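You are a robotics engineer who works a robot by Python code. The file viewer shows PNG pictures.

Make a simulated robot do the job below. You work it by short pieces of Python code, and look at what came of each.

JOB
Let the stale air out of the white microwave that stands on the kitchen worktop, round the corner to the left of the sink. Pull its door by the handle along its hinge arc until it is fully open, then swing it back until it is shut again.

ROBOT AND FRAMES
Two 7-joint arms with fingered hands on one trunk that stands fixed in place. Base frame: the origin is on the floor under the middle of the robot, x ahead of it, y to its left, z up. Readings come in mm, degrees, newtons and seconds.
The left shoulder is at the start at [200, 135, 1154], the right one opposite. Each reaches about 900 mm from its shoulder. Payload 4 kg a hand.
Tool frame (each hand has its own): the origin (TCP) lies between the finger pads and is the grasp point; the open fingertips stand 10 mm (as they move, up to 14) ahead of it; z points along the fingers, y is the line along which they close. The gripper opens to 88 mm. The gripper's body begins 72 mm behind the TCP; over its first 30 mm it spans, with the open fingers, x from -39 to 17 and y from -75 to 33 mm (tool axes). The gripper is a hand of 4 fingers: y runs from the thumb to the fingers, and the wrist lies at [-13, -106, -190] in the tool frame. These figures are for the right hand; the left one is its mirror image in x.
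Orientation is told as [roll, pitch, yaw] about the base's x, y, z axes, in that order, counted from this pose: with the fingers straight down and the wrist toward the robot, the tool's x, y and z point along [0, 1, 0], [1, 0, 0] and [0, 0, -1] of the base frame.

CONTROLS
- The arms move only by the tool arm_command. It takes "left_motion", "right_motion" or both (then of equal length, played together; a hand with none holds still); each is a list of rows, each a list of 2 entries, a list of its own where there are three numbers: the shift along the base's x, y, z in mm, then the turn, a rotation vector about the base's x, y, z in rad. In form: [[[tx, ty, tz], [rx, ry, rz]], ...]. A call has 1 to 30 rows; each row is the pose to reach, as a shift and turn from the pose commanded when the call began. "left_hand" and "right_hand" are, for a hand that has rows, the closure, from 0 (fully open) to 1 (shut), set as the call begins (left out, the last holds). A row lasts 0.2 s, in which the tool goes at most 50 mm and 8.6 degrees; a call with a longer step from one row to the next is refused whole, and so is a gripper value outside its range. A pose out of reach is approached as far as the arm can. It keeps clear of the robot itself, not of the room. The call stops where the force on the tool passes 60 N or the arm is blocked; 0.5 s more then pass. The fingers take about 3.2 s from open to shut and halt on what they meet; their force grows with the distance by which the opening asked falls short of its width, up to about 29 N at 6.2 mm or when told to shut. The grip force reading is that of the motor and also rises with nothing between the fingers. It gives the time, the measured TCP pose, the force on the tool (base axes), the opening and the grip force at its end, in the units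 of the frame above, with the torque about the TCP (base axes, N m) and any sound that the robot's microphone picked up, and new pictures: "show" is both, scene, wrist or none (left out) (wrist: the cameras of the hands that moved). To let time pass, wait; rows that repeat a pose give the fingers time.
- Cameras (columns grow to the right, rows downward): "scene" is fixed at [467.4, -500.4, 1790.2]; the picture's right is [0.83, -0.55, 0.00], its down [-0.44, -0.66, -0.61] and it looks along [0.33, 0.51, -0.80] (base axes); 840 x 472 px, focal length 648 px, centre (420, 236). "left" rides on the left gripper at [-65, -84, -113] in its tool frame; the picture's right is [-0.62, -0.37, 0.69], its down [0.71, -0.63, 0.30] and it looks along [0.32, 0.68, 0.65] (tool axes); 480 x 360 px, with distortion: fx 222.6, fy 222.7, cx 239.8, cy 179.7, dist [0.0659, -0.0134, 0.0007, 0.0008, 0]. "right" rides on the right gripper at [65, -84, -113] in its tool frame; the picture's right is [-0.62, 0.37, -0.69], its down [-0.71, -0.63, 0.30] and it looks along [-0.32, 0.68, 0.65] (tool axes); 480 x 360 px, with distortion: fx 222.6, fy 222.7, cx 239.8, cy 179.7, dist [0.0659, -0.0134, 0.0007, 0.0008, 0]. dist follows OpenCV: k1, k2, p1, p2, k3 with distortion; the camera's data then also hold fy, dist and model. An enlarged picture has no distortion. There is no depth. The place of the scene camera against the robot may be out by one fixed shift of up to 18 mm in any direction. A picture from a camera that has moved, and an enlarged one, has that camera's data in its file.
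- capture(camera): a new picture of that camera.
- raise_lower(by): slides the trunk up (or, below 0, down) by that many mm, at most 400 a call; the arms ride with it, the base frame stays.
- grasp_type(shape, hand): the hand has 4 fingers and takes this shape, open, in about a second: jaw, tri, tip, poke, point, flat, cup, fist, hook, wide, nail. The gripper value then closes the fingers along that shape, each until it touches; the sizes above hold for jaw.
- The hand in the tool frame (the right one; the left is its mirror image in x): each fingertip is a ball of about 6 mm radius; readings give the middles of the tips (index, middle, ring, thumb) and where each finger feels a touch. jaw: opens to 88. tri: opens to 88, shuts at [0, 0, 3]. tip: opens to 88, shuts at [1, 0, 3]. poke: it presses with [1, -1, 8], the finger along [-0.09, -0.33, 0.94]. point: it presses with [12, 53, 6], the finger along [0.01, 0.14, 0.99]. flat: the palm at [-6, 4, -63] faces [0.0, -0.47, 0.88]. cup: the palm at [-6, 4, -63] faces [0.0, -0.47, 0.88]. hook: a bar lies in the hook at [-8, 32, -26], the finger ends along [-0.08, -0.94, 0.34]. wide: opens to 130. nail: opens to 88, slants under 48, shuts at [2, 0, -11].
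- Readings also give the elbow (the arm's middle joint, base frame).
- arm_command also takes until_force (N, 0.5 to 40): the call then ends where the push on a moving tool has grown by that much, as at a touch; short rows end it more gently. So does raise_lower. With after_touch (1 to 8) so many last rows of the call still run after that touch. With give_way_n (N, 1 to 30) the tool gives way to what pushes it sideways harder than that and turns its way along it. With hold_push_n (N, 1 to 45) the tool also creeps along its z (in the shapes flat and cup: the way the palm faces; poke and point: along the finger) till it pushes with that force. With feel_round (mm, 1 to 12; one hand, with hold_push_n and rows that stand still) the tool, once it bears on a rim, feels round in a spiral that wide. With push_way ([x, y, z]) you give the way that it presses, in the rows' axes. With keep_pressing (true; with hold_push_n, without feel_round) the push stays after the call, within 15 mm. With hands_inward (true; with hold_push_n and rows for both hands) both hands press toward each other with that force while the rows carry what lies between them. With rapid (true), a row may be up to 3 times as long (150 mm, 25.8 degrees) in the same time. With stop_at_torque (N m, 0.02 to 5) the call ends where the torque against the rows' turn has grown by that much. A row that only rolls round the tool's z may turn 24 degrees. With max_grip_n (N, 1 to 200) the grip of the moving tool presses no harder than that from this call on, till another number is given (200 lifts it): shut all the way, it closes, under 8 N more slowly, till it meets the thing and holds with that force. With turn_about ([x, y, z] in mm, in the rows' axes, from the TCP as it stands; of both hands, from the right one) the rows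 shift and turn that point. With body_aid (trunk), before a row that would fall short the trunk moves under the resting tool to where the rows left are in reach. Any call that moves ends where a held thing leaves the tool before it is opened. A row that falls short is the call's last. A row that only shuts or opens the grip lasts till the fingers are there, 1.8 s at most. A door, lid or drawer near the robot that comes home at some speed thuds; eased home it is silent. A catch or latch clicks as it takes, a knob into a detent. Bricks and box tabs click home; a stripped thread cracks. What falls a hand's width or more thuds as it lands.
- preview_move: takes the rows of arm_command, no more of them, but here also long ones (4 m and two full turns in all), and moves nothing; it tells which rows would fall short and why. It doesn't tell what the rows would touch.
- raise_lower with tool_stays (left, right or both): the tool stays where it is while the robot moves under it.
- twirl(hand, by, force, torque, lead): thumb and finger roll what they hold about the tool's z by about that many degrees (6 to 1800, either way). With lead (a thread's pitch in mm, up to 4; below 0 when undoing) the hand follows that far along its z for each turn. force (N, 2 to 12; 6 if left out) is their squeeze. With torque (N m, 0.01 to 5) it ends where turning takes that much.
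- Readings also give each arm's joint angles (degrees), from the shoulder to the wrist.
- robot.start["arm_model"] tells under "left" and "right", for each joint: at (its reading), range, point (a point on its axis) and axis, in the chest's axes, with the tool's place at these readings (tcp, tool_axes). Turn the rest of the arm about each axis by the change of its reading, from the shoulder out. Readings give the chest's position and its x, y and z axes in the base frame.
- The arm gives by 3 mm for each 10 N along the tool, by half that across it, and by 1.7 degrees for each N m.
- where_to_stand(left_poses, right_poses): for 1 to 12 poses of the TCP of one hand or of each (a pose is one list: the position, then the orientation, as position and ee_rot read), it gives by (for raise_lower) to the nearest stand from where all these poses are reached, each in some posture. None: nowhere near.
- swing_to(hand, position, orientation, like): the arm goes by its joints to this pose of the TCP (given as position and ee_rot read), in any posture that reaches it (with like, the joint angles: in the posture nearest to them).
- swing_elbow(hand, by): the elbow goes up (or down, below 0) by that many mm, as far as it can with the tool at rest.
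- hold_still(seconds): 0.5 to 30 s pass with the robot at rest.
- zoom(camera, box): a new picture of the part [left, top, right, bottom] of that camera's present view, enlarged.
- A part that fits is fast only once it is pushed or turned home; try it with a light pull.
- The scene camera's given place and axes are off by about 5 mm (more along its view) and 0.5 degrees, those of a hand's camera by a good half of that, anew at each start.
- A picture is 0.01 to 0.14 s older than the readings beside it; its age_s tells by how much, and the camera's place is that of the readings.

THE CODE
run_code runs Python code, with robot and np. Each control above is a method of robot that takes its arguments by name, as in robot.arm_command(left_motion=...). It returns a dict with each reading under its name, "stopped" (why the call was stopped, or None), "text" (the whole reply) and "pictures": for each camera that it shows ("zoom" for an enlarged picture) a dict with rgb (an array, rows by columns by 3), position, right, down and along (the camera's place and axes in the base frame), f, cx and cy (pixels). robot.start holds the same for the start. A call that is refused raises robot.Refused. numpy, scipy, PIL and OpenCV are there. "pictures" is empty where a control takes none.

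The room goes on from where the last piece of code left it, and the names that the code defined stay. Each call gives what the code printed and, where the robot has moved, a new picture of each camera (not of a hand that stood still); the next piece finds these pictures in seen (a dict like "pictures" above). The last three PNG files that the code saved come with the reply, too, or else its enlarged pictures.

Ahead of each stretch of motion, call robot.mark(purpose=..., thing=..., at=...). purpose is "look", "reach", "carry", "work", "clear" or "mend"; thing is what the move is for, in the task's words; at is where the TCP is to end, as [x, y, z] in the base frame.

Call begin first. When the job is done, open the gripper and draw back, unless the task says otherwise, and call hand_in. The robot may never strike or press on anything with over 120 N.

Request:
begin()

```text
The code runs in /workdir/runs/start0.
time: 0.0
left_position: [643.2, 128.2, 1201.8]
left_ee_rot: [0.0, 0.0, 0.1]
left_force: [0.7, -0.4, 0.6]
left_torque: [-0.01, -0.03, 0.0]
left_grip_width: 87.6
left_gripper_force: 0.0
left_shape: jaw
left_fingertips: [[-5.0, 48.3, 2.1], [8.7, 49.9, 3.4], [23.2, 49.6, 0.0], [0.5, -49.8, 1.0]]
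left_joint angles: [0.2, 0.2, -1.0, 118.5, 1.6, 24.3, -2.4]
left_elbow: [239.3, 136.8, 1516.2]
right_position: [429.8, -343.5, 1193.2]
right_ee_rot: [0.0, 0.0, 0.0]
right_force: [-0.2, -0.1, 0.1]
right_torque: [0.01, 0.0, -0.03]
right_grip_width: 87.5
right_gripper_force: 0.0
right_shape: jaw
right_fingertips: [[4.3, 48.7, 1.8], [-9.4, 49.6, 3.0], [-23.2, 50.4, 0.0], [-0.2, -50.3, 1.2]]
right_joint angles: [-13.0, -28.1, -55.2, 132.8, 3.8, 36.2, -47.1]
right_elbow: [60.1, -200.0, 1477.8]
trunk travel left (down, up): [-609.0, 161.0]
chest position: [200.5, -1.6, 1153.7]
chest axes: [[1.0, -0.0002, -0.001], [0.0002, 1.0, 0.0002], [0.001, -0.0002, 1.0]]
at 0 s; pictures: scene, right, left
```

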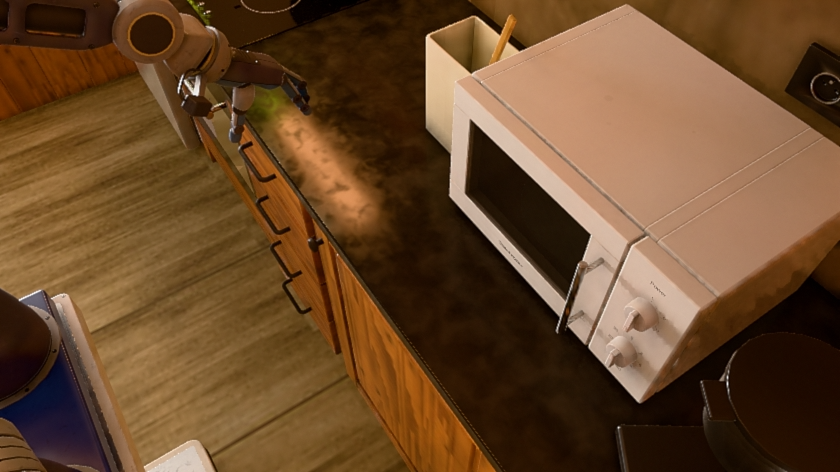

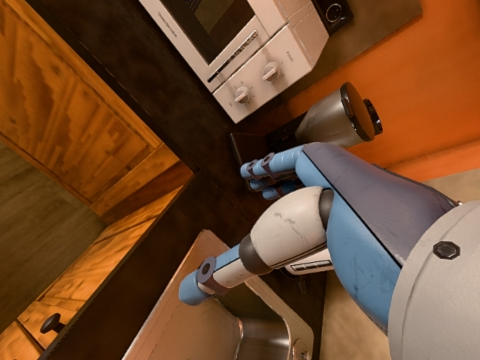

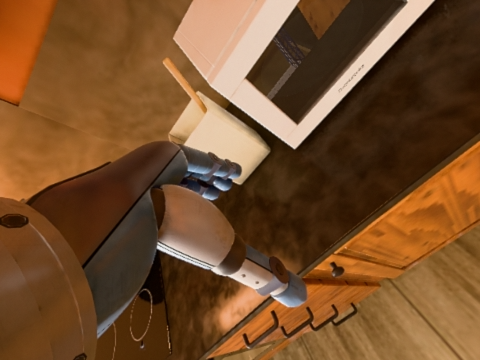

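```python
import json
from PIL import Image
S=robot.start
print(S.keys())
for k,p in S['pictures'].items():
    print(k,{a:(b if a!='rgb' else b.shape) for a,b in p.items()})
print(S['arm_model'])
z1=robot.zoom(camera='scene',box=[520,220,680,360])
z2=robot.zoom(camera='right',box=[180,0,340,120])
z3=robot.zoom(camera='scene',box=[410,40,570,230])
for z in (z1,z2,z3):
    p=z['pictures']['zoom']
    print({a:(b if a!='rgb' else b.shape) for a,b in p.items()})
```

```text
dict_keys(['stopped', 'text', 'time', 'left_position', 'left_ee_rot', 'left_force', 'left_torque', 'left_grip_width', 'left_gripper_force', 'left_shape', 'left_fingertips', 'left_joint angles', 'left_elbow', 'right_position', 'right_ee_rot', 'right_force', 'right_torque', 'right_grip_width', 'right_gripper_force', 'right_shape', 'right_fingertips', 'right_joint angles', 'right_elbow', 'trunk travel left (down, up)', 'chest position', 'chest axes', 'pictures', 'arm_model'])
scene {'position': array([ 467.4, -500.4, 1790.2]), 'right': array([ 0.8342, -0.5514,  0.    ]), 'down': array([-0.4388, -0.6639, -0.6056]), 'along': array([ 0.3339,  0.5052, -0.7958]), 'f': 648.4, 'cx': 420.0, 'cy': 236.0, 'age_s': 0.027, 'rgb': (472, 840, 3)}
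right {'position': array([ 344.7, -280. , 1306.7]), 'right': array([ 0.3688, -0.6197,  0.6928]), 'down': array([-0.6295, -0.7149, -0.3045]), 'along': array([ 0.6839, -0.3238, -0.6537]), 'f': 222.6, 'cx': 239.8, 'cy': 179.7, 'fy': 222.7, 'dist': array([ 0.0659, -0.0134,  0.0007,  0.0008,  0.    ]), 'model': 'radial', 'age_s': 0.024, 'rgb': (360, 480, 3)}
left {'position': array([ 558.2,   63.4, 1314.8]), 'right': array([-0.3696, -0.6207, -0.6915]), 'down': array([-0.6315,  0.7137, -0.3031]), 'along': array([ 0.6816,  0.3246, -0.6557]), 'f': 222.6, 'cx': 239.8, 'cy': 179.7, 'fy': 222.7, 'dist': array([ 0.0659, -0.0134,  0.0007,  0.0008,  0.    ]), 'model': 'radial', 'age_s': 0.052, 'rgb': (360, 480, 3)}
{'left': {'at': [0.17, 0.24, -0.96, 118.51, 1.6, 24.26, -2.36], 'range': [[-124.0, 124.0], [-84.0, 118.0], [-147.0, 147.0], [2.0, 147.0], [-164.0, 164.0], [-115.0, 115.0], [-172.0, 172.0]], 'point': [[-1.0, 135.2, -149.5], [-1.1, 135.2, 0.5], [-0.8, 135.2, 108.6], [37.0, 136.0, 360.7], [144.5, 138.1, 344.1], [335.1, 141.9, 239.8], [377.3, 141.9, 183.9]], 'axis': [[-0.001, 0.0002, 1.0], [-0.003, 1.0, -0.0002], [-0.0031, -0.0002, -1.0], [-0.0198, 0.9998, -0.0001], [-0.877, -0.0173, 0.4801], [-0.0331, 0.9991, -0.0246], [-0.6027, -0.0004, 0.798]], 'slides': [False, False, False, False, False, False, False], 'tcp': [441.2, 129.3, 50.1], 'tool_axes': [[-0.0003, 1.0, 0.0002], [1.0, 0.0003, 0.0011], [0.0011, 0.0002, -1.0]]}, 'right': {'at': [-13.04, -28.1, -55.23, 132.81, 3.78, 36.19, -47.05], 'range': [[-124.0, 124.0], [-84.0, 118.0], [-147.0, 147.0], [2.0, 147.0], [-164.0, 164.0], [-115.0, 115.0], [-172.0, 172.0]], 'point': [[-1.0, -134.8, -149.5], [-1.1, -134.8, 0.5], [-50.8, -146.3, 95.8], [-141.8, -198.5, 328.2], [-54.7, -262.8, 317.9], [120.8, -356.6, 230.6], [163.0, -356.6,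 174.8]], 'axis': [[0.001, -0.0002, -1.0], [-0.2256, 0.9742, -0.0004], [-0.4597, -0.1061, 0.8817], [0.5769, 0.7191, 0.3873], [0.8077, -0.4317, -0.4016], [0.5836, 0.6817, 0.4412], [0.6027, 0.0004, -0.798]], 'slides': [False, False, False, False, False, False, False], 'tcp': [226.9, -343.9, 40.9], 'tool_axes': [[-0.0006, 1.0, 0.0], [1.0, 0.0006, 0.0011], [0.0011, 0.0, -1.0]]}}
{'position': array([ 467.4, -500.4, 1790.2]), 'right': array([ 0.8342, -0.5514,  0.    ]), 'down': array([-0.4388, -0.6639, -0.6056]), 'along': array([ 0.3339,  0.5052, -0.7958]), 'f': 2186.1, 'cx': -186.9, 'cy': 53.9, 'age_s': 0.027, 'rgb': (472, 840, 3)}
{'position': array([ 344.7, -280. , 1306.7]), 'right': array([ 0.3688, -0.6197,  0.6928]), 'down': array([-0.6295, -0.7149, -0.3045]), 'along': array([ 0.6839, -0.3238, -0.6537]), 'f': 677.1, 'cx': 180.4, 'cy': 529.8, 'age_s': 0.024, 'rgb': (358, 480, 3)}
{'position': array([ 467.4, -500.4, 1790.2]), 'right': array([ 0.8342, -0.5514,  0.    ]), 'down': array([-0.4388, -0.6639, -0.6056]), 'along': array([ 0.3339,  0.5052, -0.7958]), 'f': 1610.8, 'cx': 246.1, 'cy': 486.9, 'age_s': 0.027, 'rgb': (472, 840, 3)}
at 0 s; pictures: 002_zoom.png, 003_zoom.png, 004_zoom.png
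```

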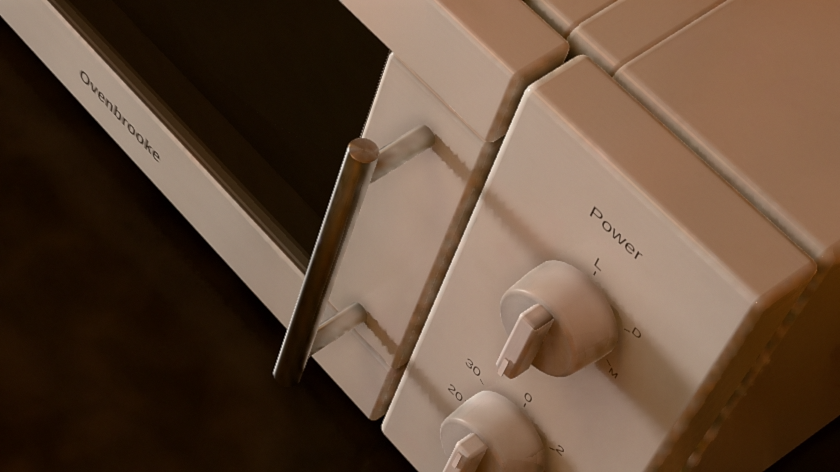

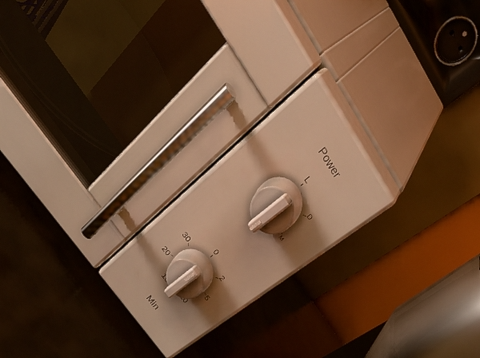

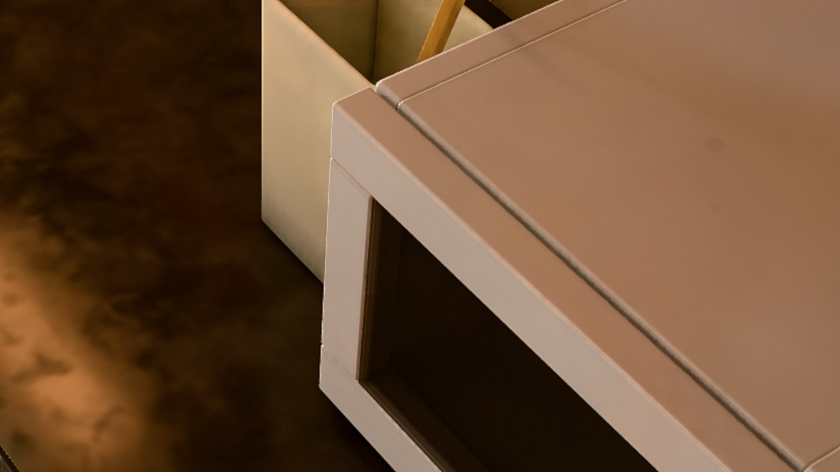

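```python
z4=robot.zoom(camera='left',box=[160,0,360,160])
z5=robot.zoom(camera='right',box=[130,0,290,140])
z6=robot.zoom(camera='scene',box=[560,300,740,440])
P1,P2,P3,P4,P5,P6=[z['pictures']['zoom'] for z in (z1,z2,z3,z4,z5,z6)]
for p in (P4,P5,P6): print({a:(b if a!='rgb' else b.shape) for a,b in p.items()})
```

```text
{'position': array([ 558.2,   63.4, 1314.8]), 'right': array([-0.3696, -0.6207, -0.6915]), 'down': array([-0.6315,  0.7137, -0.3031]), 'along': array([ 0.6816,  0.3246, -0.6557]), 'f': 517.0, 'cx': 194.9, 'cy': 403.3, 'age_s': 0.052, 'rgb': (358, 480, 3)}
{'position': array([ 344.7, -280. , 1306.7]), 'right': array([ 0.3688, -0.6197,  0.6928]), 'down': array([-0.6295, -0.7149, -0.3045]), 'along': array([ 0.6839, -0.3238, -0.6537]), 'f': 593.0, 'cx': 317.5, 'cy': 462.5, 'age_s': 0.024, 'rgb': (358, 480, 3)}
{'position': array([ 467.4, -500.4, 1790.2]), 'right': array([ 0.8342, -0.5514,  0.    ]), 'down': array([-0.4388, -0.6639, -0.6056]), 'along': array([ 0.3339,  0.5052, -0.7958]), 'f': 2186.1, 'cx': -355.4, 'cy': -215.8, 'age_s': 0.027, 'rgb': (472, 840, 3)}
at 0 s; pictures: 005_zoom.png, 006_zoom.png, 007_zoom.png
```

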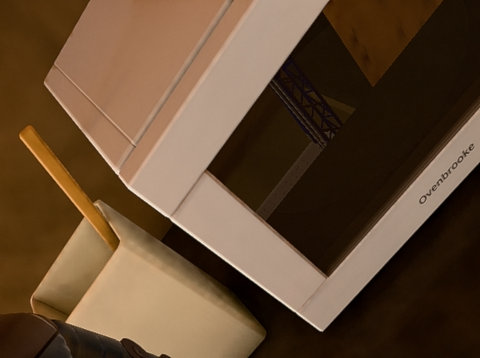

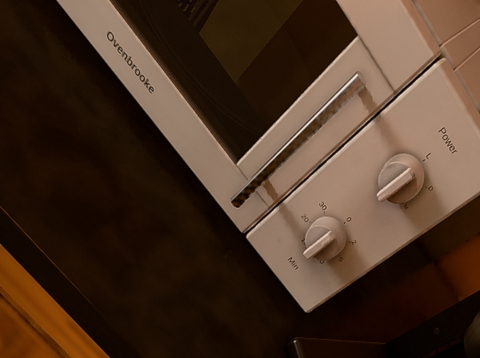

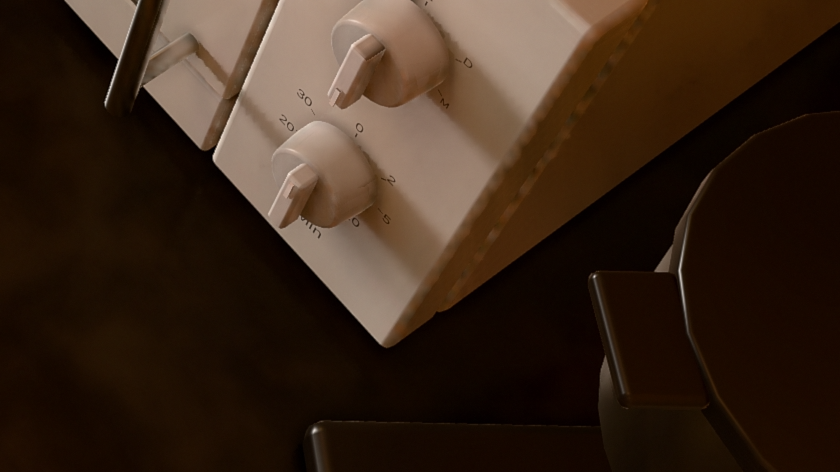

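```python
import cv2
def ray(p,uv):
    u,v=uv
    if 'dist' in p and p.get('dist') is not None:
        K=np.array([[p['f'],0,p['cx']],[0,p.get('fy',p['f']),p['cy']],[0,0,1.]])
        x,y=cv2.undistortPoints(np.array([[[u,v]]],float),K,np.array(p['dist'],float))[0,0]
    else:
        x=(u-p['cx'])/p['f']; y=(v-p['cy'])/p['f']
    d=np.array(p['along'])+x*np.array(p['right'])+y*np.array(p['down'])
    return np.array(p['position'],float),d/np.linalg.norm(d)
def tri(*obs):
    A=np.zeros((3,3));b=np.zeros(3);R=[]
    for p,uv in obs:
        o,d=ray(p,uv);M=np.eye(3)-np.outer(d,d);A+=M;b+=M@o;R.append((o,d,M))
    X=np.linalg.solve(A,b)
    return X.round(1),[ (M@(X-o)).round(1) for o,d,M in R]
def onplane(p,uv,ax,val):
    o,d=ray(p,uv);return (o+d*(val-o[ax])/d[ax]).round(1)
def proj(p,X):
    r=np.array(X,float)-p['position'];x=r@p['right']/(r@p['along']);y=r@p['down']/(r@p['along'])
    if p.get('dist') is not None:
        k1,k2,p1,p2,k3=p['dist'];r2=x*x+y*y;c=1+k1*r2+k2*r2*r2+k3*r2**3
        x,y=x*c+2*p1*x*y+p2*(r2+2*x*x),y*c+p1*(r2+2*y*y)+2*p2*x*y
    return np.array([p['cx']+p['f']*x,p['cy']+p.get('fy',p['f'])*y]).round(1)
print('handle top',tri((P1,(363,149)),(P2,(227,88))))
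print('handle bot',tri((P1,(286,378)),(P2,(88,233))))
print('panel bottom left',tri((P1,(383,427)),(P2,(99,270))))
print('panel top left',tri((P1,(528,91)),(P2,(323,71))))
print('panel top right',tri((P1,(757,303)),(P2,(395,201))))
print('panel bottom right',tri((P6,(386,347)),(P5,(306,312))))
print('window top right',tri((P1,(390,52)),(P2,(227,43))))
print('door top left',tri((P3,(334,103)),(P4,(130,186))))
print('door bot left',tri((P3,(320,386)),(P4,(322,331))))
print('win top left',tri((P3,(371,196)),(P4,(206,170))))
print('win bot left',tri((P3,(358,380)),(P4,(328,277))))
print('door back top left',tri((P3,(373,88)),(P4,(119,175))))
```

```text
handle top (array([ 901.9, -225.4, 1106.4]), [array([-0.4, -4.9, -2.2]), array([0.4, 4.9, 2.2])])
handle bot (array([ 898.6, -229.3,  935.5]), [array([-1.2, -5.6, -2.4]), array([1.2, 5.6, 2.4])])
panel bottom left (array([ 942.2, -257.7,  889.4]), [array([-1.4, -5.3, -2.2]), array([1.4, 5.3, 2.2])])
panel top left (array([ 934.4, -260.4, 1159.3]), [array([-0.4, -4.7, -2.1]), array([0.4, 4.7, 2.1])])
panel top right (array([ 936. , -366.4, 1156.5]), [array([-1.5, -5.8, -2.4]), array([1.5, 5.8, 2.4])])
panel bottom right (array([ 940.3, -367. ,  890.4]), [array([-2.3, -5.5, -2.1]), array([2.3, 5.5, 2.1])])
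window top right (array([ 938.7, -199.3, 1111.3]), [array([-0.2, -5.3, -2.5]), array([0.2, 5.3, 2.5])])
door top left (array([ 932.2,  106.3, 1155.5]), [array([-2.2, -4.5, -6. ]), array([2.2, 4.5, 6. ])])
door bot left (array([928.5, 105.4, 899.7]), [array([-5.8, -3.3, -5.3]), array([5.8, 3.3, 5.3])])
win top left (array([ 930.1,   63.3, 1115.2]), [array([-3.2, -4.1, -5.7]), array([3.2, 4.1, 5.7])])
win bot left (array([928. ,  62.3, 947.2]), [array([-5.9, -3.6, -5.7]), array([5.9, 3.6, 5.7])])
door back top left (array([ 962.3,  107.4, 1153.6]), [array([-1.8, -4.1, -5.4]), array([1.8, 4.1, 5.4])])
at 0 s; pictures: none, as the robot has not moved
```

```python
from scipy.optimize import least_squares
from scipy.spatial.transform import Rotation as Rot
obs={
'handle top':[('s',P1,(363,149)),('r',P2,(227,88))],
'handle bot':[('s',P1,(286,378)),('r',P2,(88,233))],
'panel bl':[('s',P1,(383,427)),('r',P2,(99,270))],
'panel tl':[('s',P1,(528,91)),('r',P2,(323,71))],
'panel tr':[('s',P1,(757,303)),('r',P2,(395,201))],
'panel br':[('s',P6,(386,347)),('r',P5,(306,312))],
'win tr':[('s',P1,(390,52)),('r',P2,(227,43))],
'door tl':[('s',P3,(334,103)),('l',P4,(130,186))],
'door bl':[('s',P3,(320,386)),('l',P4,(322,331))],
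'win tl':[('s',P3,(371,196)),('l',P4,(206,170))],
'win bl':[('s',P3,(358,380)),('l',P4,(328,277))],
'door back tl':[('s',P3,(373,88)),('l',P4,(119,175))],
}
names=list(obs)
def adj(p,c):
    q=dict(p);R=Rot.from_rotvec(np.radians(c[3:6])).as_matrix()
    q['position']=p['position']+c[:3]
    for k in('right','down','along'):q[k]=R@p[k]
    return q
def projf(p,X):
    r=np.array(X,float)-p['position'];x=r@p['right']/(r@p['along']);y=r@p['down']/(r@p['along'])
    if p.get('dist') is not None:
        k1,k2,p1,p2,k3=p['dist'];r2=x*x+y*y;c=1+k1*r2+k2*r2*r2+k3*r2**3
        x,y=x*c+2*p1*x*y+p2*(r2+2*x*x),y*c+p1*(r2+2*y*y)+2*p2*x*y
    return np.array([p['cx']+p['f']*x,p['cy']+p.get('fy',p['f'])*y])
def res(v):
    C={'s':v[0:6],'r':v[6:12],'l':v[12:18]};X=dict(zip(names,v[18:].reshape(-1,3)));r=[]
    for n in names:
        for c,p,uv in obs[n]:
            r+=list((projf(adj(p,C[c]),X[n])-uv)/(2.5 if c=='s' else 1.2))
    r+=list(C['s'][:3]/12)+list(C['s'][3:]/0.4)
    for c in 'rl': r+=list(C[c][:3]/2.5)+list(C[c][3:]/0.25)
    # structure
    r+=list((X['handle top']-X['handle bot'])[:2]/1)
    r+=list((X['panel tl']-X['panel bl'])[:2]/1.5)+list((X['panel tr']-X['panel br'])[:2]/1.5)+list((X['door tl']-X['door bl'])[:2]/1.5)+list((X['win tl']-X['win bl'])[:2]/1.5)
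    r+=[(X['panel tl'][2]-X['door tl'][2])/1.5,(X['panel tr'][2]-X['door tl'][2])/1.5,(X['panel bl'][2]-X['door bl'][2])/2,(X['panel br'][2]-X['door bl'][2])/2,(X['win tr'][2]-X['win tl'][2])/1]
    return np.array(r)
v0=np.r_[np.zeros(18),np.concatenate([tri(*[(p,uv) for c,p,uv in obs[n]])[0] for n in names])]
sol=least_squares(res,v0);v=sol.x
print(sol.cost,v[:18].reshape(3,6).round(2))
for n,X in zip(names,v[18:].reshape(-1,3)):print(n,X.round(1))
CS=v[:6].copy();CR=v[6:12].copy();CL=v[12:18].copy()
sc=adj(S['pictures']['scene'],CS)
for uv in [(245,120),(330,238),(500,470)]:print('counter edge',onplane(sc,uv,2,885))
print('holder', onplane(adj(P3,CS),(262,219),2,885))
for uv in [(627,5),(812,128),(455,82),(470,76)]: print('top',onplane(sc,uv,2,1157))
```

```text
10.72659497566474 [[-6.73 -8.58 -7.63  0.15  0.33  0.02]
 [-0.    0.38 -0.77  0.06  0.09  0.04]
 [ 0.29 -0.01  1.1  -0.01 -0.06 -0.01]]
handle top [ 884.5 -231.7 1109.2]
handle bot [ 884.1 -233.3  939.2]
panel bl [ 922.2 -263.1  898.4]
panel tl [ 921.3 -264.2 1157.6]
panel tr [ 922.4 -369.2 1155.5]
panel br [ 922.8 -369.5  897.4]
win tr [ 921.8 -205.4 1113.1]
door tl [ 921.1  100.9 1155.8]
door bl [921.3 101.4 898.1]
win tl [ 922.    59.2 1113.6]
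win bl [921.9  58.9 944.2]
door back tl [ 951.5  102.1 1153.4]
counter edge [700.  503.7 885. ]
counter edge [699.3 145.9 885. ]
counter edge [ 701.7 -332.   885. ]
holder [990.7 280.5 885. ]
top [1268.8   99.9 1157. ]
top [1272.2 -254.5 1157. ]
top [ 919.7   99.2 1157. ]
top [ 946.2   97.9 1157. ]
at 0 s; pictures: none, as the robot has not moved
```

```python
R0=np.array([[0,1,0],[1,0,0],[0,0,-1.]]).T
def Rfrom(e): return Rot.from_euler('xyz',e,degrees=True).as_matrix()@R0
def eul(R): return Rot.from_matrix(R@R0.T).as_euler('xyz',degrees=True)
def Rz(a): return Rot.from_euler('z',a,degrees=True).as_matrix()
def Rhand(yaw): return Rz(yaw)@np.array([[0,0,-1],[0,1,0],[1,0,0.]]).T
H=np.array([884.3,-232.5,1030.]);HG=np.array([940,98,1030.])
def row(p,R,p0,Rc): return [list(map(float,np.array(p)-p0)),list(map(float,Rot.from_matrix(R@Rc.T).as_rotvec()))]
p0=np.array(S['left_position']);Rc=Rfrom(S['left_ee_rot'])
for yaw in (-15,-25,-35):
    Rg=Rhand(yaw);g=H+Rg[:,2]*8
    poses=[(g-Rg[:,2]*70,Rg),(g,Rg)]+[(HG+Rz(-a)@(g-HG),Rz(-a)@Rg) for a in range(10,131,10)]
    r=robot.preview_move(left_motion=[row(p,R,p0,Rc) for p,R in poses])
    print(yaw,r['text'])
    try:
        print(robot.where_to_stand(left_poses=[list(map(float,p))+list(map(float,eul(R))) for p,R in poses[0:2]+poses[2:14:2]+[poses[13]]])['text'])
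    except Exception as e: print(e)
```

```text
-15 left hand would fall short: row 15 (row 15: joint 5, 6 at its end (1 is at the shoulder); short by 57.0 mm and 11.0 degrees; no clear posture reaches the last pose from here; with body_aid the robot looks for a place from which the rows are in reach)
left fingertips at the last pose, as now bent (base frame): [[742.0, 308.0, 1036.0], [742.0, 307.0, 1022.0], [744.0, 308.0, 1008.0], [686.0, 390.0, 1031.0]]
by: None
-25 left hand would fall short: row 14, 15 (row 14: joint 6 at its end (1 is at the shoulder); short by 24.0 mm and 4.0 degrees; no clear posture reaches the last pose from here; with body_aid the robot looks for a place from which the rows are in reach)
left fingertips at the last pose, as now bent (base frame): [[733.0, 305.0, 1036.0], [733.0, 304.0, 1022.0], [736.0, 305.0, 1008.0], [693.0, 396.0, 1031.0]]
by: None
-35 left hand would fall short: row 14, 15 (row 14: joint 5, 6 at its end (1 is at the shoulder); short by 49.0 mm and 9.0 degrees; no clear posture reaches the last pose from here; with body_aid the robot looks for a place from which the rows are in reach)
left fingertips at the last pose, as now bent (base frame): [[725.0, 304.0, 1036.0], [724.0, 303.0, 1022.0], [727.0, 304.0, 1008.0], [700.0, 400.0, 1031.0]]
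by: None
at 0 s; pictures: scene
```

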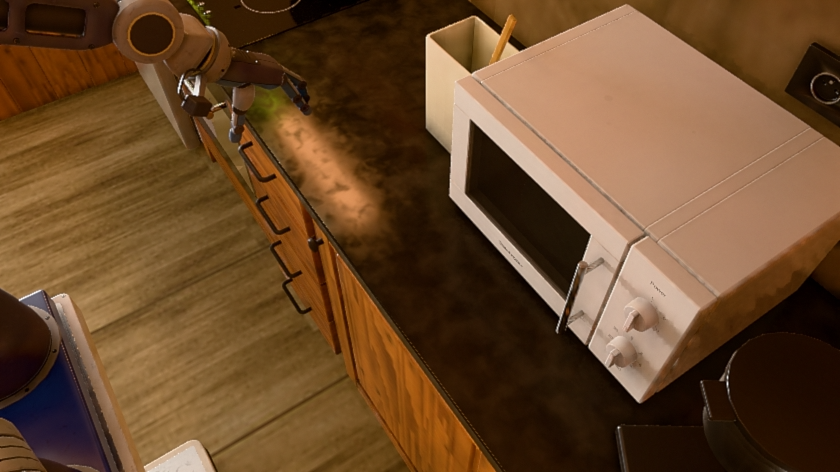

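```python
M=S['arm_model']['left'];q0=np.array(M['at']);rng=np.array(M['range']);PT=np.array(M['point']);AX=np.array(M['axis']);AX/=np.linalg.norm(AX,axis=1)[:,None]
CH=np.array(S['chest position'])
def fk(q,ch=CH):
    R=np.eye(3);t=np.zeros(3);pts=[]
    for i in range(7):
        pts.append(R@PT[i]+t+ch)
        Ri=Rot.from_rotvec(AX[i]*np.radians(q[i]-q0[i])).as_matrix()
        t=t+R@(PT[i]-Ri@PT[i]);R=R@Ri
    return R@np.array(M['tcp'])+t+ch,R@np.array(M['tool_axes']).T,np.array(pts)
def ik(p,R,qs,ch=CH):
    def f(q):
        a,b,_=fk(q,ch)
        return np.r_[a-p,300*Rot.from_matrix(b@R.T).as_rotvec(),0.05*(q-qs)]
    s=least_squares(f,np.clip(qs,rng[:,0]+1,rng[:,1]-1),bounds=(rng[:,0],rng[:,1]))
    return s.x,np.linalg.norm(s.fun[:6])
np.set_printoptions(suppress=True,precision=1,linewidth=200)
for yaw in (-15,-22):
    Rg=Rhand(yaw);g=H+Rg[:,2]*8;pre=g-Rg[:,2]*70
    rv=Rot.from_matrix(Rg@Rc.T).as_rotvec()
    poses=[(p0+(pre-p0)*s,Rot.from_rotvec(rv*s).as_matrix()@Rc) for s in np.linspace(0.1,1,10)]+[(g,Rg)]+[(HG+Rz(-a)@(g-HG),Rz(-a)@Rg) for a in range(10,131,10)]
    q=q0.copy();print(yaw)
    for p,R in poses:
        q,e=ik(p,R,q);pts=fk(q)[2]
        print(p,q,round(e,1),'elb',pts[3],'wr',pts[5])
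```

```text
-15
[ 661.3   93.7 1184.6] [ -3.1   2.5  -0.6 122.4   1.4  12.1   9.9] 0.1 elb [ 251.9  131.2 1512.6] wr [ 534.9  118.7 1360.1]
[ 679.4   59.3 1167.4] [-25.    6.  -19.1 125.8  10.2  -0.8  14. ] 0.3 elb [ 270.   113.9 1508.9] wr [ 533.2   92.7 1325.2]
[ 697.6   24.8 1150.3] [-27.6  10.8 -17.  128.1  17.2 -14.2  20.5] 0.0 elb [ 294.8   95.7 1501.5] wr [ 532.7   61.6 1287.6]
[ 715.7   -9.7 1133.1] [-30.1  17.1 -14.  128.5  23.6 -27.4  28.4] 0.0 elb [ 324.9   71.  1488.1] wr [ 534.3   26.3 1248. ]
[ 733.8  -44.1 1115.9] [-33.1  24.6 -11.3 126.6  30.9 -39.5  36. ] 0.0 elb [ 356.3   39.9 1466.9] wr [ 538.5  -13.7 1207.2]
[ 751.9  -78.6 1098.7] [-36.2  32.8  -8.7 122.   39.  -49.8  42.9] 0.0 elb [ 384.8    4.9 1437.5] wr [ 546.   -58.  1166.2]
[ 770.  -113.1 1081.5] [-38.9  41.3  -6.4 114.5  47.6 -58.1  48.6] 0.0 elb [ 408.2  -30.1 1400.8] wr [ 557.  -106.4 1125.9]
[ 788.2 -147.5 1064.4] [-41.2  50.1  -4.1 104.   56.1 -64.8  52.5] 0.0 elb [ 426.7  -61.8 1357.5] wr [ 571.9 -158.2 1087.1]
[ 806.3 -182.  1047.2] [-42.8  59.2  -1.8  90.3  64.  -70.6  54.5] 0.0 elb [ 441.2  -88.6 1307. ] wr [ 590.8 -212.8 1050.7]
[ 824.4 -216.5 1030. ] [-44.   69.7   0.5  72.   70.6 -75.8  54. ] 0.0 elb [ 451.5 -110.1 1245. ] wr [ 613.6 -269.6 1017.4]
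[ 892.  -234.6 1030. ] [-40.7  80.4   1.2  46.3  72.2 -69.2  39.6] 0.1 elb [ 472.8 -102.8 1178.3] wr [ 681.2 -287.6 1017.4]
[ 835.  -221.2 1030. ] [-41.3  67.4   0.3  77.9  58.6 -70.3  60.8] 0.1 elb [ 459.6  -95.6 1258.9] wr [ 618.3 -237.  1017.4]
[ 781.2 -198.1 1030. ] [-40.4  60.   -0.2  99.1  44.3 -74.6  75.7] 0.0 elb [ 450.9  -80.6 1302.7] wr [ 565.  -176.  1017.4]
[ 732.2 -166.  1030. ] [-38.1  55.6  -1.8 115.7  29.4 -81.6  87. ] 0.0 elb [ 450.3  -61.9 1327.5] wr [ 523.1 -106.7 1017.4]
[ 689.5 -125.9 1030. ] [-34.5  53.9  -5.7 128.5  13.1 -91.1  95. ] 0.0 elb [ 459.   -40.6 1337.1] wr [ 493.9  -31.2 1017.4]
[ 654.4  -79.  1030. ] [ -29.8   54.8  -13.1  136.7   -5.9 -101.7   99.5] 0.0 elb [ 477.   -15.6 1332.7] wr [ 478.2   48.2 1017.4]
[ 628.   -26.7 1030. ] [ -24.4   58.   -23.7  139.1  -27.2 -112.1  101.2] 0.0 elb [ 500.1   13.8 1316.8] wr [ 476.6  129.2 1017.4]
[ 611.1   29.3 1030. ] [ -11.7   59.   -27.4  135.3  -52.3 -115.    95.8] 0.0 elb [ 521.6   84.4 1312.1] wr [ 489.1  209.2 1017.4]
[ 604.2   87.5 1030. ] [  -1.    60.   -29.8  126.   -72.3 -115.    95.5] 0.0 elb [ 527.5  146.3 1307. ] wr [ 515.2  285.8 1017.4]
[ 607.4  146.  1030. ] [   8.6   61.6  -28.9  112.4  -87.1 -115.    99.7] 0.0 elb [ 525.1  201.1 1297.5] wr [ 554.3  356.7 1017.4]
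[ 620.8  203.  1030. ] [  18.9   64.3  -22.9   95.   -99.2 -115.   107.5] 0.0 elb [ 515.7  257.2 1280.3] wr [ 605.1  419.8 1017.4]
[ 643.9  256.8 1030. ] [  31.    69.9   -8.8   72.4 -112.3 -115.   120.6] 0.1 elb [ 497.2  319.2 1244.1] wr [ 666.   473.  1017.4]
[ 676.   305.8 1030. ] [  48.6   91.4   50.7   35.4 -158.4 -115.   154.8] 1.4 elb [ 458.9  384.3 1122.4] wr [ 734.   514.3 1017.7]
[ 716.1  348.5 1030. ] [  49.    91.    55.4   35.5 -164.  -115.   156.4] 76.8 elb [ 458.5  385.4 1127.2] wr [ 738.9  513.  1034.6]
-22
[ 661.6   94.5 1184.6] [ -1.9   2.7   0.1 122.    5.3  12.8   5.5] 0.0 elb [ 253.1  131.7 1512.4] wr [ 536.9  121.4 1361.1]
[ 679.9   60.7 1167.4] [ -8.    5.9  -2.1 125.1  10.8   0.5  11.7] 0.1 elb [ 272.6  124.7 1508.8] wr [ 536.7   98.3 1327.1]
[ 698.3   27.  1150.3] [-10.1  10.5   0.4 127.3  16.2 -12.8  18.1] 0.0 elb [ 299.3  115.5 1501.9] wr [ 537.5   71.  1290.2]
[ 716.6   -6.8 1133.1] [-12.7  16.4   3.2 128.   21.3 -26.4  25. ] 0.0 elb [ 332.6  101.5 1489.5] wr [ 539.7   39.4 1251.3]
[ 735.   -40.5 1115.9] [-15.9  23.7   5.7 126.7  26.7 -39.6  31.9] 0.0 elb [ 369.5   81.3 1469.7] wr [ 544.     3.2 1210.9]
[ 753.4  -74.3 1098.7] [-19.4  31.7   7.8 123.   32.2 -51.5  38.6] 0.0 elb [ 405.6   55.5 1441.6] wr [ 551.   -37.3 1170. ]
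[ 771.7 -108.  1081.5] [-23.   40.3   9.8 116.6  37.8 -61.6  44.7] 0.0 elb [ 436.8   26.2 1405.8] wr [ 560.9  -82.  1129.4]
[ 790.1 -141.8 1064.4] [-26.3  49.   11.5 107.5  43.2 -69.7  49.8] 0.0 elb [ 461.1   -4.2 1363.3] wr [ 574.2 -130.4 1089.9]
[ 808.5 -175.5 1047.2] [-29.5  58.1  13.2  95.4  48.2 -76.   53.5] 0.0 elb [ 477.8  -33.7 1314.4] wr [ 590.9 -182.1 1052.3]
[ 826.8 -209.3 1030. ] [-32.7  67.9  14.9  79.7  52.3 -80.4  55.5] 0.0 elb [ 486.2  -62.1 1257.3] wr [ 611.1 -236.3 1017.4]
[ 891.7 -235.5 1030. ] [-33.   76.9  14.9  56.3  53.2 -71.   44. ] 0.0 elb [ 495.2  -70.1 1201.2] wr [ 676.  -262.5 1017.4]
[ 834.5 -222.  1030. ] [-30.2  66.6  14.5  83.   41.5 -74.9  59.6] 0.0 elb [ 492.6  -47.9 1264.8] wr [ 617.5 -211.3 1017.4]
[ 780.6 -198.9 1030. ] [-27.1  60.2  13.8 102.2  28.9 -79.6  70.7] 0.0 elb [ 489.5  -24.6 1302.6] wr [ 568.7 -150.6 1017.4]
[ 731.4 -166.7 1030. ] [-23.2  56.1  11.5 117.2  14.6 -85.4  79. ] 0.0 elb [ 489.6    0.8 1325.4] wr [ 531.1  -82.3 1017.4]
[ 688.6 -126.4 1030. ] [-18.7  54.    6.7 128.4  -2.3 -91.9  84.5] 0.0 elb [ 494.3   29.2 1336.7] wr [ 506.    -8.6 1017.4]
[ 653.5  -79.4 1030. ] [-13.4  53.5  -1.  134.9 -22.4 -98.   87.6] 0.0 elb [ 502.6   61.8 1338.9] wr [ 494.1   68.4 1017.4]
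[ 627.   -26.9 1030. ] [  -7.8   54.3  -10.6  135.8  -44.2 -102.8   89.5] 0.0 elb [ 511.2   98.  1335.1] wr [ 495.8  146.3 1017.4]
[ 610.1   29.3 1030. ] [  -2.2   56.1  -19.5  130.9  -64.4 -106.8   92.2] 0.0 elb [ 518.   133.9 1326.5] wr [ 510.9  222.7 1017.4]
[ 603.2   87.6 1030. ] [   3.    58.9  -25.8  121.1  -80.4 -111.2   96.1] 0.0 elb [ 523.7  167.  1312. ] wr [ 539.1  295.3 1017.4]
[ 606.5  146.3 1030. ] [   9.6   62.2  -27.3  107.3  -92.8 -115.   101.1] 0.0 elb [ 525.7  206.  1293.7] wr [ 579.4  361.9 1017.4]
[ 620.   203.5 1030. ] [  20.7   65.1  -19.    89.5 -105.5 -115.   109.6] 0.0 elb [ 514.5  265.8 1274.4] wr [ 630.7  420.5 1017.4]
[ 643.1  257.4 1030. ] [  34.4   72.1    0.1   65.9 -121.4 -115.   124.9] 0.1 elb [ 491.7  333.6 1230.1] wr [ 691.4  469.3 1017.4]
[ 675.3  306.6 1030. ] [  49.5   90.8   54.7   39.9 -164.  -115.   154.8] 22.0 elb [ 456.   387.9 1127.9] wr [ 739.4  498.  1022.6]
[ 715.6  349.4 1030. ] [  48.8   88.5   52.3   40.4 -164.  -115.   153.3] 98.8 elb [ 459.   385.9 1141.3] wr [ 743.6  495.8 1039.2]
at 0 s; pictures: none, as the robot has not moved
```

```python
def ikm(p,R,qs,ch):
    mid=rng.mean(1);hw=(rng[:,1]-rng[:,0])/2
    def f(q):
        a,b,_=fk(q,ch)
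        return np.r_[a-p,300*Rot.from_matrix(b@R.T).as_rotvec(),0.02*(q-qs),1.0*((q-mid)/hw)**4]
    s=least_squares(f,np.clip(qs,rng[:,0]+1,rng[:,1]-1),bounds=(rng[:,0],rng[:,1]))
    return s.x,np.linalg.norm(s.fun[:6])
for yaw,dz,gz in ((-12,0,1040),(-12,-120,1030),(-12,-200,1030)):
    ch=CH+[0,0,dz];Hh=np.r_[H[:2],gz];HGh=np.r_[HG[:2],gz]
    Rg=Rhand(yaw);g=Hh+Rg[:,2]*8;pre=g-Rg[:,2]*70
    rv=Rot.from_matrix(Rg@Rc.T).as_rotvec();ps=p0+[0,0,dz]
    poses=[(ps+(pre-ps)*s,Rot.from_rotvec(rv*s).as_matrix()@Rc) for s in np.linspace(0.1,1,10)]+[(g,Rg)]+[(HGh+Rz(-a)@(g-HGh),Rz(-a)@Rg) for a in range(10,131,10)]
    q=q0.copy();print(yaw,dz,gz)
    for i,(p,R) in enumerate(poses):
        q,e=ikm(p,R,q,ch);pts=fk(q,ch)[2]
        if i>=9: print(p,q,round(e,1),'elb',pts[3],'wr',pts[5])
rc=adj(S['pictures']['right'],CR)
for uv in [(193,172),(30,360),(10,0)]: print(onplane(rc,uv,2,885))
```

```text
-12 0 1040
[ 823.7 -219.6 1040. ] [-49.7  70.3  -8.6  68.8  81.1 -72.1  51.6] 0.0 elb [ 430.7 -131.1 1241.6] wr [ 616.  -283.7 1027.4]
[ 892.1 -234.2 1040. ] [-44.2  81.6  -7.3  41.8  83.4 -67.9  36. ] 0.0 elb [ 462.1 -115.2 1170.8] wr [ 684.4 -298.2 1027.3]
[ 835.2 -220.8 1040. ] [-47.7  67.5  -9.2  76.1  68.5 -65.9  60.3] 0.0 elb [ 436.9 -119.1 1258.8] wr [ 619.5 -247.9 1027.4]
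[ 781.4 -197.8 1040. ] [-48.7  59.7 -10.1  98.2  52.6 -69.   77.9] 0.0 elb [ 421.3 -109.7 1305. ] wr [ 564.3 -187.  1027.4]
[ 732.5 -165.7 1040. ] [-47.8  55.1 -11.7 115.5  36.7 -76.2  91.8] 0.0 elb [ 416.9  -95.6 1331.2] wr [ 520.5 -117.4 1027.4]
[ 689.8 -125.7 1040. ] [-45.3  53.5 -15.7 128.9  20.4 -86.8 102.2] 0.0 elb [ 424.8  -80.5 1340.1] wr [ 489.5  -41.3 1027.4]
[ 654.8  -78.8 1040. ] [ -40.    55.   -21.7  138.     2.1 -100.2  108. ] 0.0 elb [ 449.1  -58.2 1333.2] wr [ 472.2   39.  1027.4]
[ 628.4  -26.6 1040. ] [ -25.7   56.   -23.4  141.2  -23.2 -111.   102. ] 0.0 elb [ 491.7    9.2 1328.2] wr [ 469.1  121.2 1027.4]
[ 611.5   29.4 1040. ] [  -5.2   54.4  -19.8  137.9  -52.9 -109.    91.5] 0.0 elb [ 512.2  117.6 1336. ] wr [ 480.2  202.6 1027.4]
[ 604.6   87.5 1040. ] [  11.2   53.6  -15.9  128.8  -75.8 -102.6   91.9] 0.0 elb [ 502.3  204.2 1339.8] wr [ 505.4  280.9 1027.4]
[ 607.8  145.9 1040. ] [ 23.3  55.  -11.1 115.3 -93.1 -99.7  99.6] 0.0 elb [ 486.6  265.2 1331.4] wr [ 543.7  353.6 1027.4]
[ 621.2  202.8 1040. ] [  32.5   59.3   -4.6   98.  -107.  -101.   110.5] 0.0 elb [ 474.9  312.6 1306.8] wr [ 594.1  418.5 1027.4]
[ 644.2  256.6 1040. ] [  39.    67.2    3.8   75.8 -118.7 -106.4  123.8] 0.0 elb [ 470.1  350.  1259.8] wr [ 655.   473.7 1027.4]
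[ 676.3  305.5 1040. ] [  45.5   84.1   28.6   41.2 -138.8 -115.   146.7] 0.1 elb [ 465.7  379.1 1159.3] wr [ 724.5  517.4 1027.4]
[ 716.3  348.2 1040. ] [  49.2   91.4   57.6   33.7 -164.  -115.   158.6] 66.4 elb [ 458.1  385.6 1126.1] wr [ 737.7  520.3 1041.2]
-12 -120 1030
[ 823.7 -219.6 1030. ] [-64.5  63.  -36.3  73.4 101.5 -55.1  42.8] 0.0 elb [ 362.7 -159.  1171.7] wr [ 616.  -283.7 1017.3]
[ 892.1 -234.2 1030. ] [-53.3  71.6 -30.9  49.  105.4 -56.7  29. ] 0.0 elb [ 425.  -137.  1118.3] wr [ 684.4 -298.3 1017.3]
[ 835.2 -220.8 1030. ] [-62.5  59.6 -34.6  80.4  84.2 -48.1  55.6] 0.0 elb [ 368.4 -145.9 1190.7] wr [ 619.5 -247.9 1017.4]
[ 781.4 -197.8 1030. ] [-64.7  49.9 -32.7 102.1  58.8 -51.3  77.8] 0.0 elb [ 343.5 -125.  1243. ] wr [ 564.3 -187.  1017.4]
[ 732.5 -165.7 1030. ] [-62.6  42.  -30.6 119.5  37.1 -60.2  93. ] 0.0 elb [ 337.6  -92.8 1280.9] wr [ 520.5 -117.4 1017.4]
[ 689.8 -125.7 1030. ] [-57.6  36.8 -30.9 133.4  17.1 -71.4 103.1] 0.0 elb [ 344.3  -60.  1303.9] wr [ 489.5  -41.3 1017.4]
[ 654.8  -78.8 1030. ] [-49.1  34.6 -33.8 142.9  -4.6 -84.2 108.9] 0.0 elb [ 365.2  -26.5 1313.6] wr [ 472.2   39.  1017.4]
[ 628.4  -26.6 1030. ] [-35.2  34.5 -36.4 146.4 -29.3 -95.9 109.3] 0.0 elb [ 398.6   19.8 1314.5] wr [ 469.1  121.2 1017.4]
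[ 611.5   29.4 1030. ] [ -16.9   34.9  -34.6  142.8  -54.7 -101.7  106.7] 0.0 elb [ 426.3   86.6 1312.6] wr [ 480.2  202.6 1017.4]
[ 604.6   87.5 1030. ] [   1.1   36.2  -28.6  133.2  -75.8 -103.1  107.2] 0.0 elb [ 437.7  155.9 1306.1] wr [ 505.4  280.9 1017.4]
[ 607.8  145.9 1030. ] [  16.8   39.4  -19.5  119.3  -91.9 -103.9  112. ] 0.0 elb [ 440.3  219.2 1290.8] wr [ 543.7  353.6 1017.4]
[ 621.2  202.8 1030. ] [  29.9   45.1   -8.1  101.9 -104.6 -105.7  120.3] 0.0 elb [ 440.4  278.2 1262.7] wr [ 594.1  418.5 1017.4]
[ 644.2  256.6 1030. ] [  39.6   54.4    4.7   80.1 -115.8 -109.7  132.1] 0.0 elb [ 443.5  331.9 1214. ] wr [ 655.   473.7 1017.4]
[ 676.3  305.5 1030. ] [  47.9   71.9   31.8   48.4 -134.8 -115.   153.9] 0.0 elb [ 449.9  382.1 1116.2] wr [ 724.5  517.4 1017.4]
[ 716.3  348.2 1030. ] [  51.6   85.2   69.1   36.5 -164.  -115.   171.1] 60.0 elb [ 450.3  394.4 1051.4] wr [ 743.4  522.6 1017.9]
-12 -200 1030
[ 823.7 -219.6 1030. ] [ -75.6   98.6 -114.7   72.3   44.8   38.4  145.7] 0.0 elb [ 321.  -205.4  915.6] wr [ 616.  -283.7 1017.4]
[ 892.1 -234.2 1030. ] [ -61.4   94.9 -117.7   47.4   39.7   46.   156.8] 0.0 elb [ 400.8 -167.1  940.7] wr [ 684.4 -298.3 1017.4]
[ 835.2 -220.8 1030. ] [ -78.4   92.  -103.2   79.4   44.1   19.3  138.7] 0.0 elb [ 306.9 -212.3  950.4] wr [ 619.5 -247.9 1017.4]
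[ 781.4 -197.8 1030. ] [-88.5  74.5 -85.6 101.2  34.5  -9.4 130.6] 0.0 elb [ 245.1 -213.3 1047.8] wr [ 564.3 -187.  1017.4]
[ 732.5 -165.7 1030. ] [-91.2  57.9 -76.8 118.5  20.4 -33.5 130. ] 0.0 elb [ 228.5 -176.9 1138.5] wr [ 520.5 -117.4 1017.4]
[ 689.8 -125.7 1030. ] [-88.6  44.6 -73.3 132.3   5.8 -53.9 129. ] 0.0 elb [ 241.1 -125.8 1203.5] wr [ 489.5  -41.3 1017.4]
[ 654.8  -78.8 1030. ] [-79.6  34.5 -72.  141.7 -12.3 -71.6 127.3] 0.0 elb [ 272.3  -70.  1244.7] wr [ 472.2   39.  1017.4]
[ 628.4  -26.6 1030. ] [-63.2  29.  -69.9 145.1 -34.3 -86.8 125.5] 0.0 elb [ 313.8  -16.2 1263.5] wr [ 469.   121.2 1017.4]
[ 611.5   29.4 1030. ] [-40.8  27.3 -63.  141.6 -56.4 -98.6 123.4] 0.0 elb [ 357.1   40.8 1266.8] wr [ 480.2  202.6 1017.4]
[ 604.6   87.5 1030. ] [ -17.1   28.2  -50.6  132.2  -74.7 -105.9  122.2] 0.0 elb [ 390.2  104.7 1260.7] wr [ 505.4  280.9 1017.4]
[ 607.8  145.9 1030. ] [   4.7   31.2  -34.6  118.4  -88.8 -109.8  123.8] 0.0 elb [ 409.5  172.2 1246.7] wr [ 543.7  353.6 1017.4]
[ 621.2  202.8 1030. ] [  23.7   36.9  -16.6  100.9 -100.2 -111.9  129.4] 0.0 elb [ 419.   241.6 1221.3] wr [ 594.1  418.5 1017.4]
[ 644.2  256.6 1030. ] [  38.    46.8    2.2   79.1 -110.9 -114.2  140.1] 0.0 elb [ 426.7  310.  1174.3] wr [ 655.   473.7 1017.4]
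[ 676.3  305.5 1030. ] [  50.5   67.4   41.    46.9 -135.5 -115.   164.4] 0.1 elb [ 436.5  383.  1067.3] wr [ 724.5  517.4 1017.4]
[ 716.3  348.2 1030. ] [  52.    76.5   62.5   39.2 -152.7 -115.   172. ] 66.3 elb [ 443.5  392.5 1022. ] wr [ 738.5  520.1 1007.7]
[ 679.  -369.1  885. ]
[ 310.1 -368.3  885. ]
[652.7  35.8 885. ]
at 0 s; pictures: none, as the robot has not moved
```

```python
YAW=-14
H=np.array([884.3,-232.5,1035.])
Rg=Rhand(YAW);pre=H-Rg[:,2]*55
cmd_p=p0.copy();cmd_R=Rc.copy()
def ease(n):
    s=np.arange(1,n+1)/n;return 3*s*s-2*s**3
def line(p,R,n):
    rv=Rot.from_matrix(R@cmd_R.T).as_rotvec()
    return [(cmd_p+(p-cmd_p)*s,Rot.from_rotvec(rv*s).as_matrix()@cmd_R) for s in ease(n)]
def brief(r):
    print('\n'.join(l for l in r['text'].split('\n') if not l.startswith('right') and not l.startswith('chest axes')))
def go(poses,**k):
    global cmd_p,cmd_R,last
    r=robot.arm_command(left_motion=[row(p,R,cmd_p,cmd_R) for p,R in poses],**k)
    if r['stopped'] or 'give_way_n' in k:
        cmd_p=np.array(r['left_position']);cmd_R=Rfrom(r['left_ee_rot'])
    else: cmd_p,cmd_R=np.array(poses[-1][0]),poses[-1][1]
    last=r;brief(r);return r
poses=line(pre,Rg,21)
pv=robot.preview_move(left_motion=[row(p,R,cmd_p,cmd_R) for p,R in poses]);print(pv['text'])
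if 'fall short' not in pv['text']:
    robot.mark(purpose='reach',thing='microwave door handle',at=list(map(float,H)))
    r=go(poses,left_hand=0.45)
```

```text
every row is in reach
left fingertips at the last pose, as now bent (base frame): [[844.0, -171.0, 1041.0], [845.0, -170.0, 1027.0], [842.0, -170.0, 1013.0], [819.0, -267.0, 1036.0]]
time: 5.5
left_position: [830.7, -219.1, 1035.0]
left_ee_rot: [-89.8, -0.3, 75.9]
left_force: [-0.6, 0.1, 0.2]
left_torque: [0.0, 0.04, 0.0]
left_grip_width: 47.5
left_gripper_force: 0.1
left_shape: jaw
left_fingertips: [[-5.2, 29.1, 3.3], [8.9, 30.1, 2.8], [23.7, 30.8, -0.2], [0.7, -31.3, 3.0]]
left_joint angles: [-60.8, 74.1, -30.8, 69.8, 95.8, -57.6, 53.6]
left_elbow: [389.6, -167.2, 1222.8]
left joints allow a turn about the tool's z of: [250.0, -80.0]
trunk travel left (down, up): [-609.0, 161.0]
chest position: [200.7, -2.1, 1153.2]
at 6 s; pictures: scene, left
```

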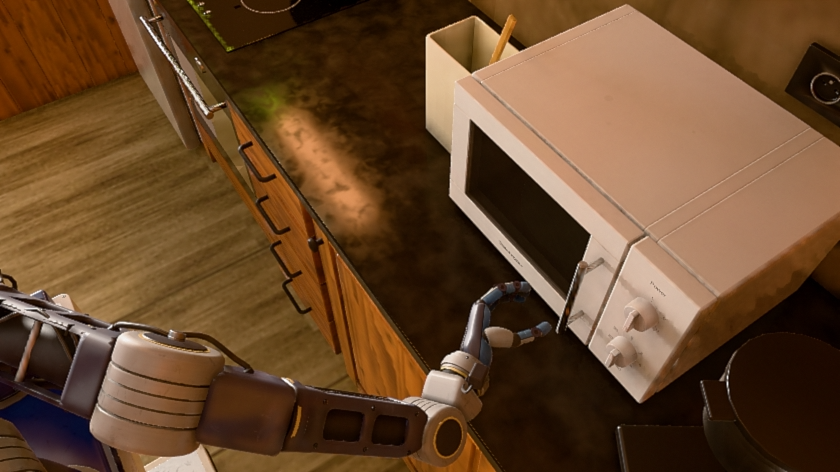

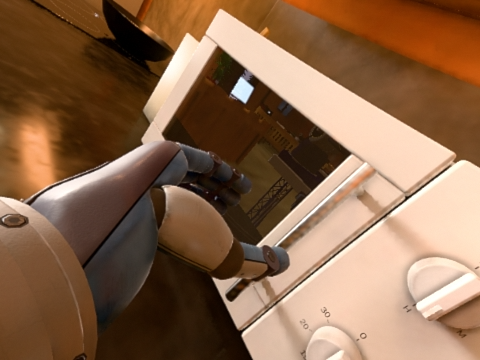

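```python
L1=seen['left'];SC1=seen['scene']
Q1=robot.zoom(camera='left',box=[200,130,470,345])['pictures']['zoom']
Q2=robot.zoom(camera='scene',box=[470,245,630,355])['pictures']['zoom']
Q3=robot.zoom(camera='left',box=[120,0,320,150])['pictures']['zoom']
X=dict(zip(names,v[18:].reshape(-1,3)))
for n in names: print(n,projf(adj(Q1,CL*0),X[n]),projf(adj(Q3,CL*0),X[n]))
Rm=Rfrom(last['left_ee_rot']);pm=np.array(last['left_position'])
for t in last['left_fingertips']:
    w=pm+Rm@np.array(t);print(w,projf(adj(Q2,CS),w),projf(Q1,w))
```

```text
handle top [296.9  65.3] [584.9 396.7]
handle bot [ 65.4 283.1] [255.7 706.3]
panel bl [ 87.5 344.7] [287.2 793.9]
panel tl [459.2  47.9] [815.7 371.9]
panel tr [815.4 278.8] [1322.1  700.1]
panel br [196.8 558.3] [ 442.6 1097.5]
win tr [273.5  41.1] [551.6 362.2]
door tl [  50.  -202.2] [233.8  16.2]
door bl [-83.1  15.6] [ 44.6 325.9]
win tl [  45.4 -142.5] [227.3 101.2]
win bl [-49.2   5.4] [ 92.8 311.5]
door back tl [  68.3 -177.3] [259.9  51.6]
[ 841.  -191.7 1040.3] [328.5 185.2] [ 93.3 101.2]
[ 840.7 -190.5 1026.2] [319.9 206.8] [ 72.9 120.5]
[ 838.  -189.  1011.5] [304.6 232. ] [ 49.1 139.1]
[ 826.  -250.2 1034.1] [409.6 354.3] [147.  225.4]
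at 6 s; pictures: 018_zoom.png, 019_zoom.png, 020_zoom.png
```

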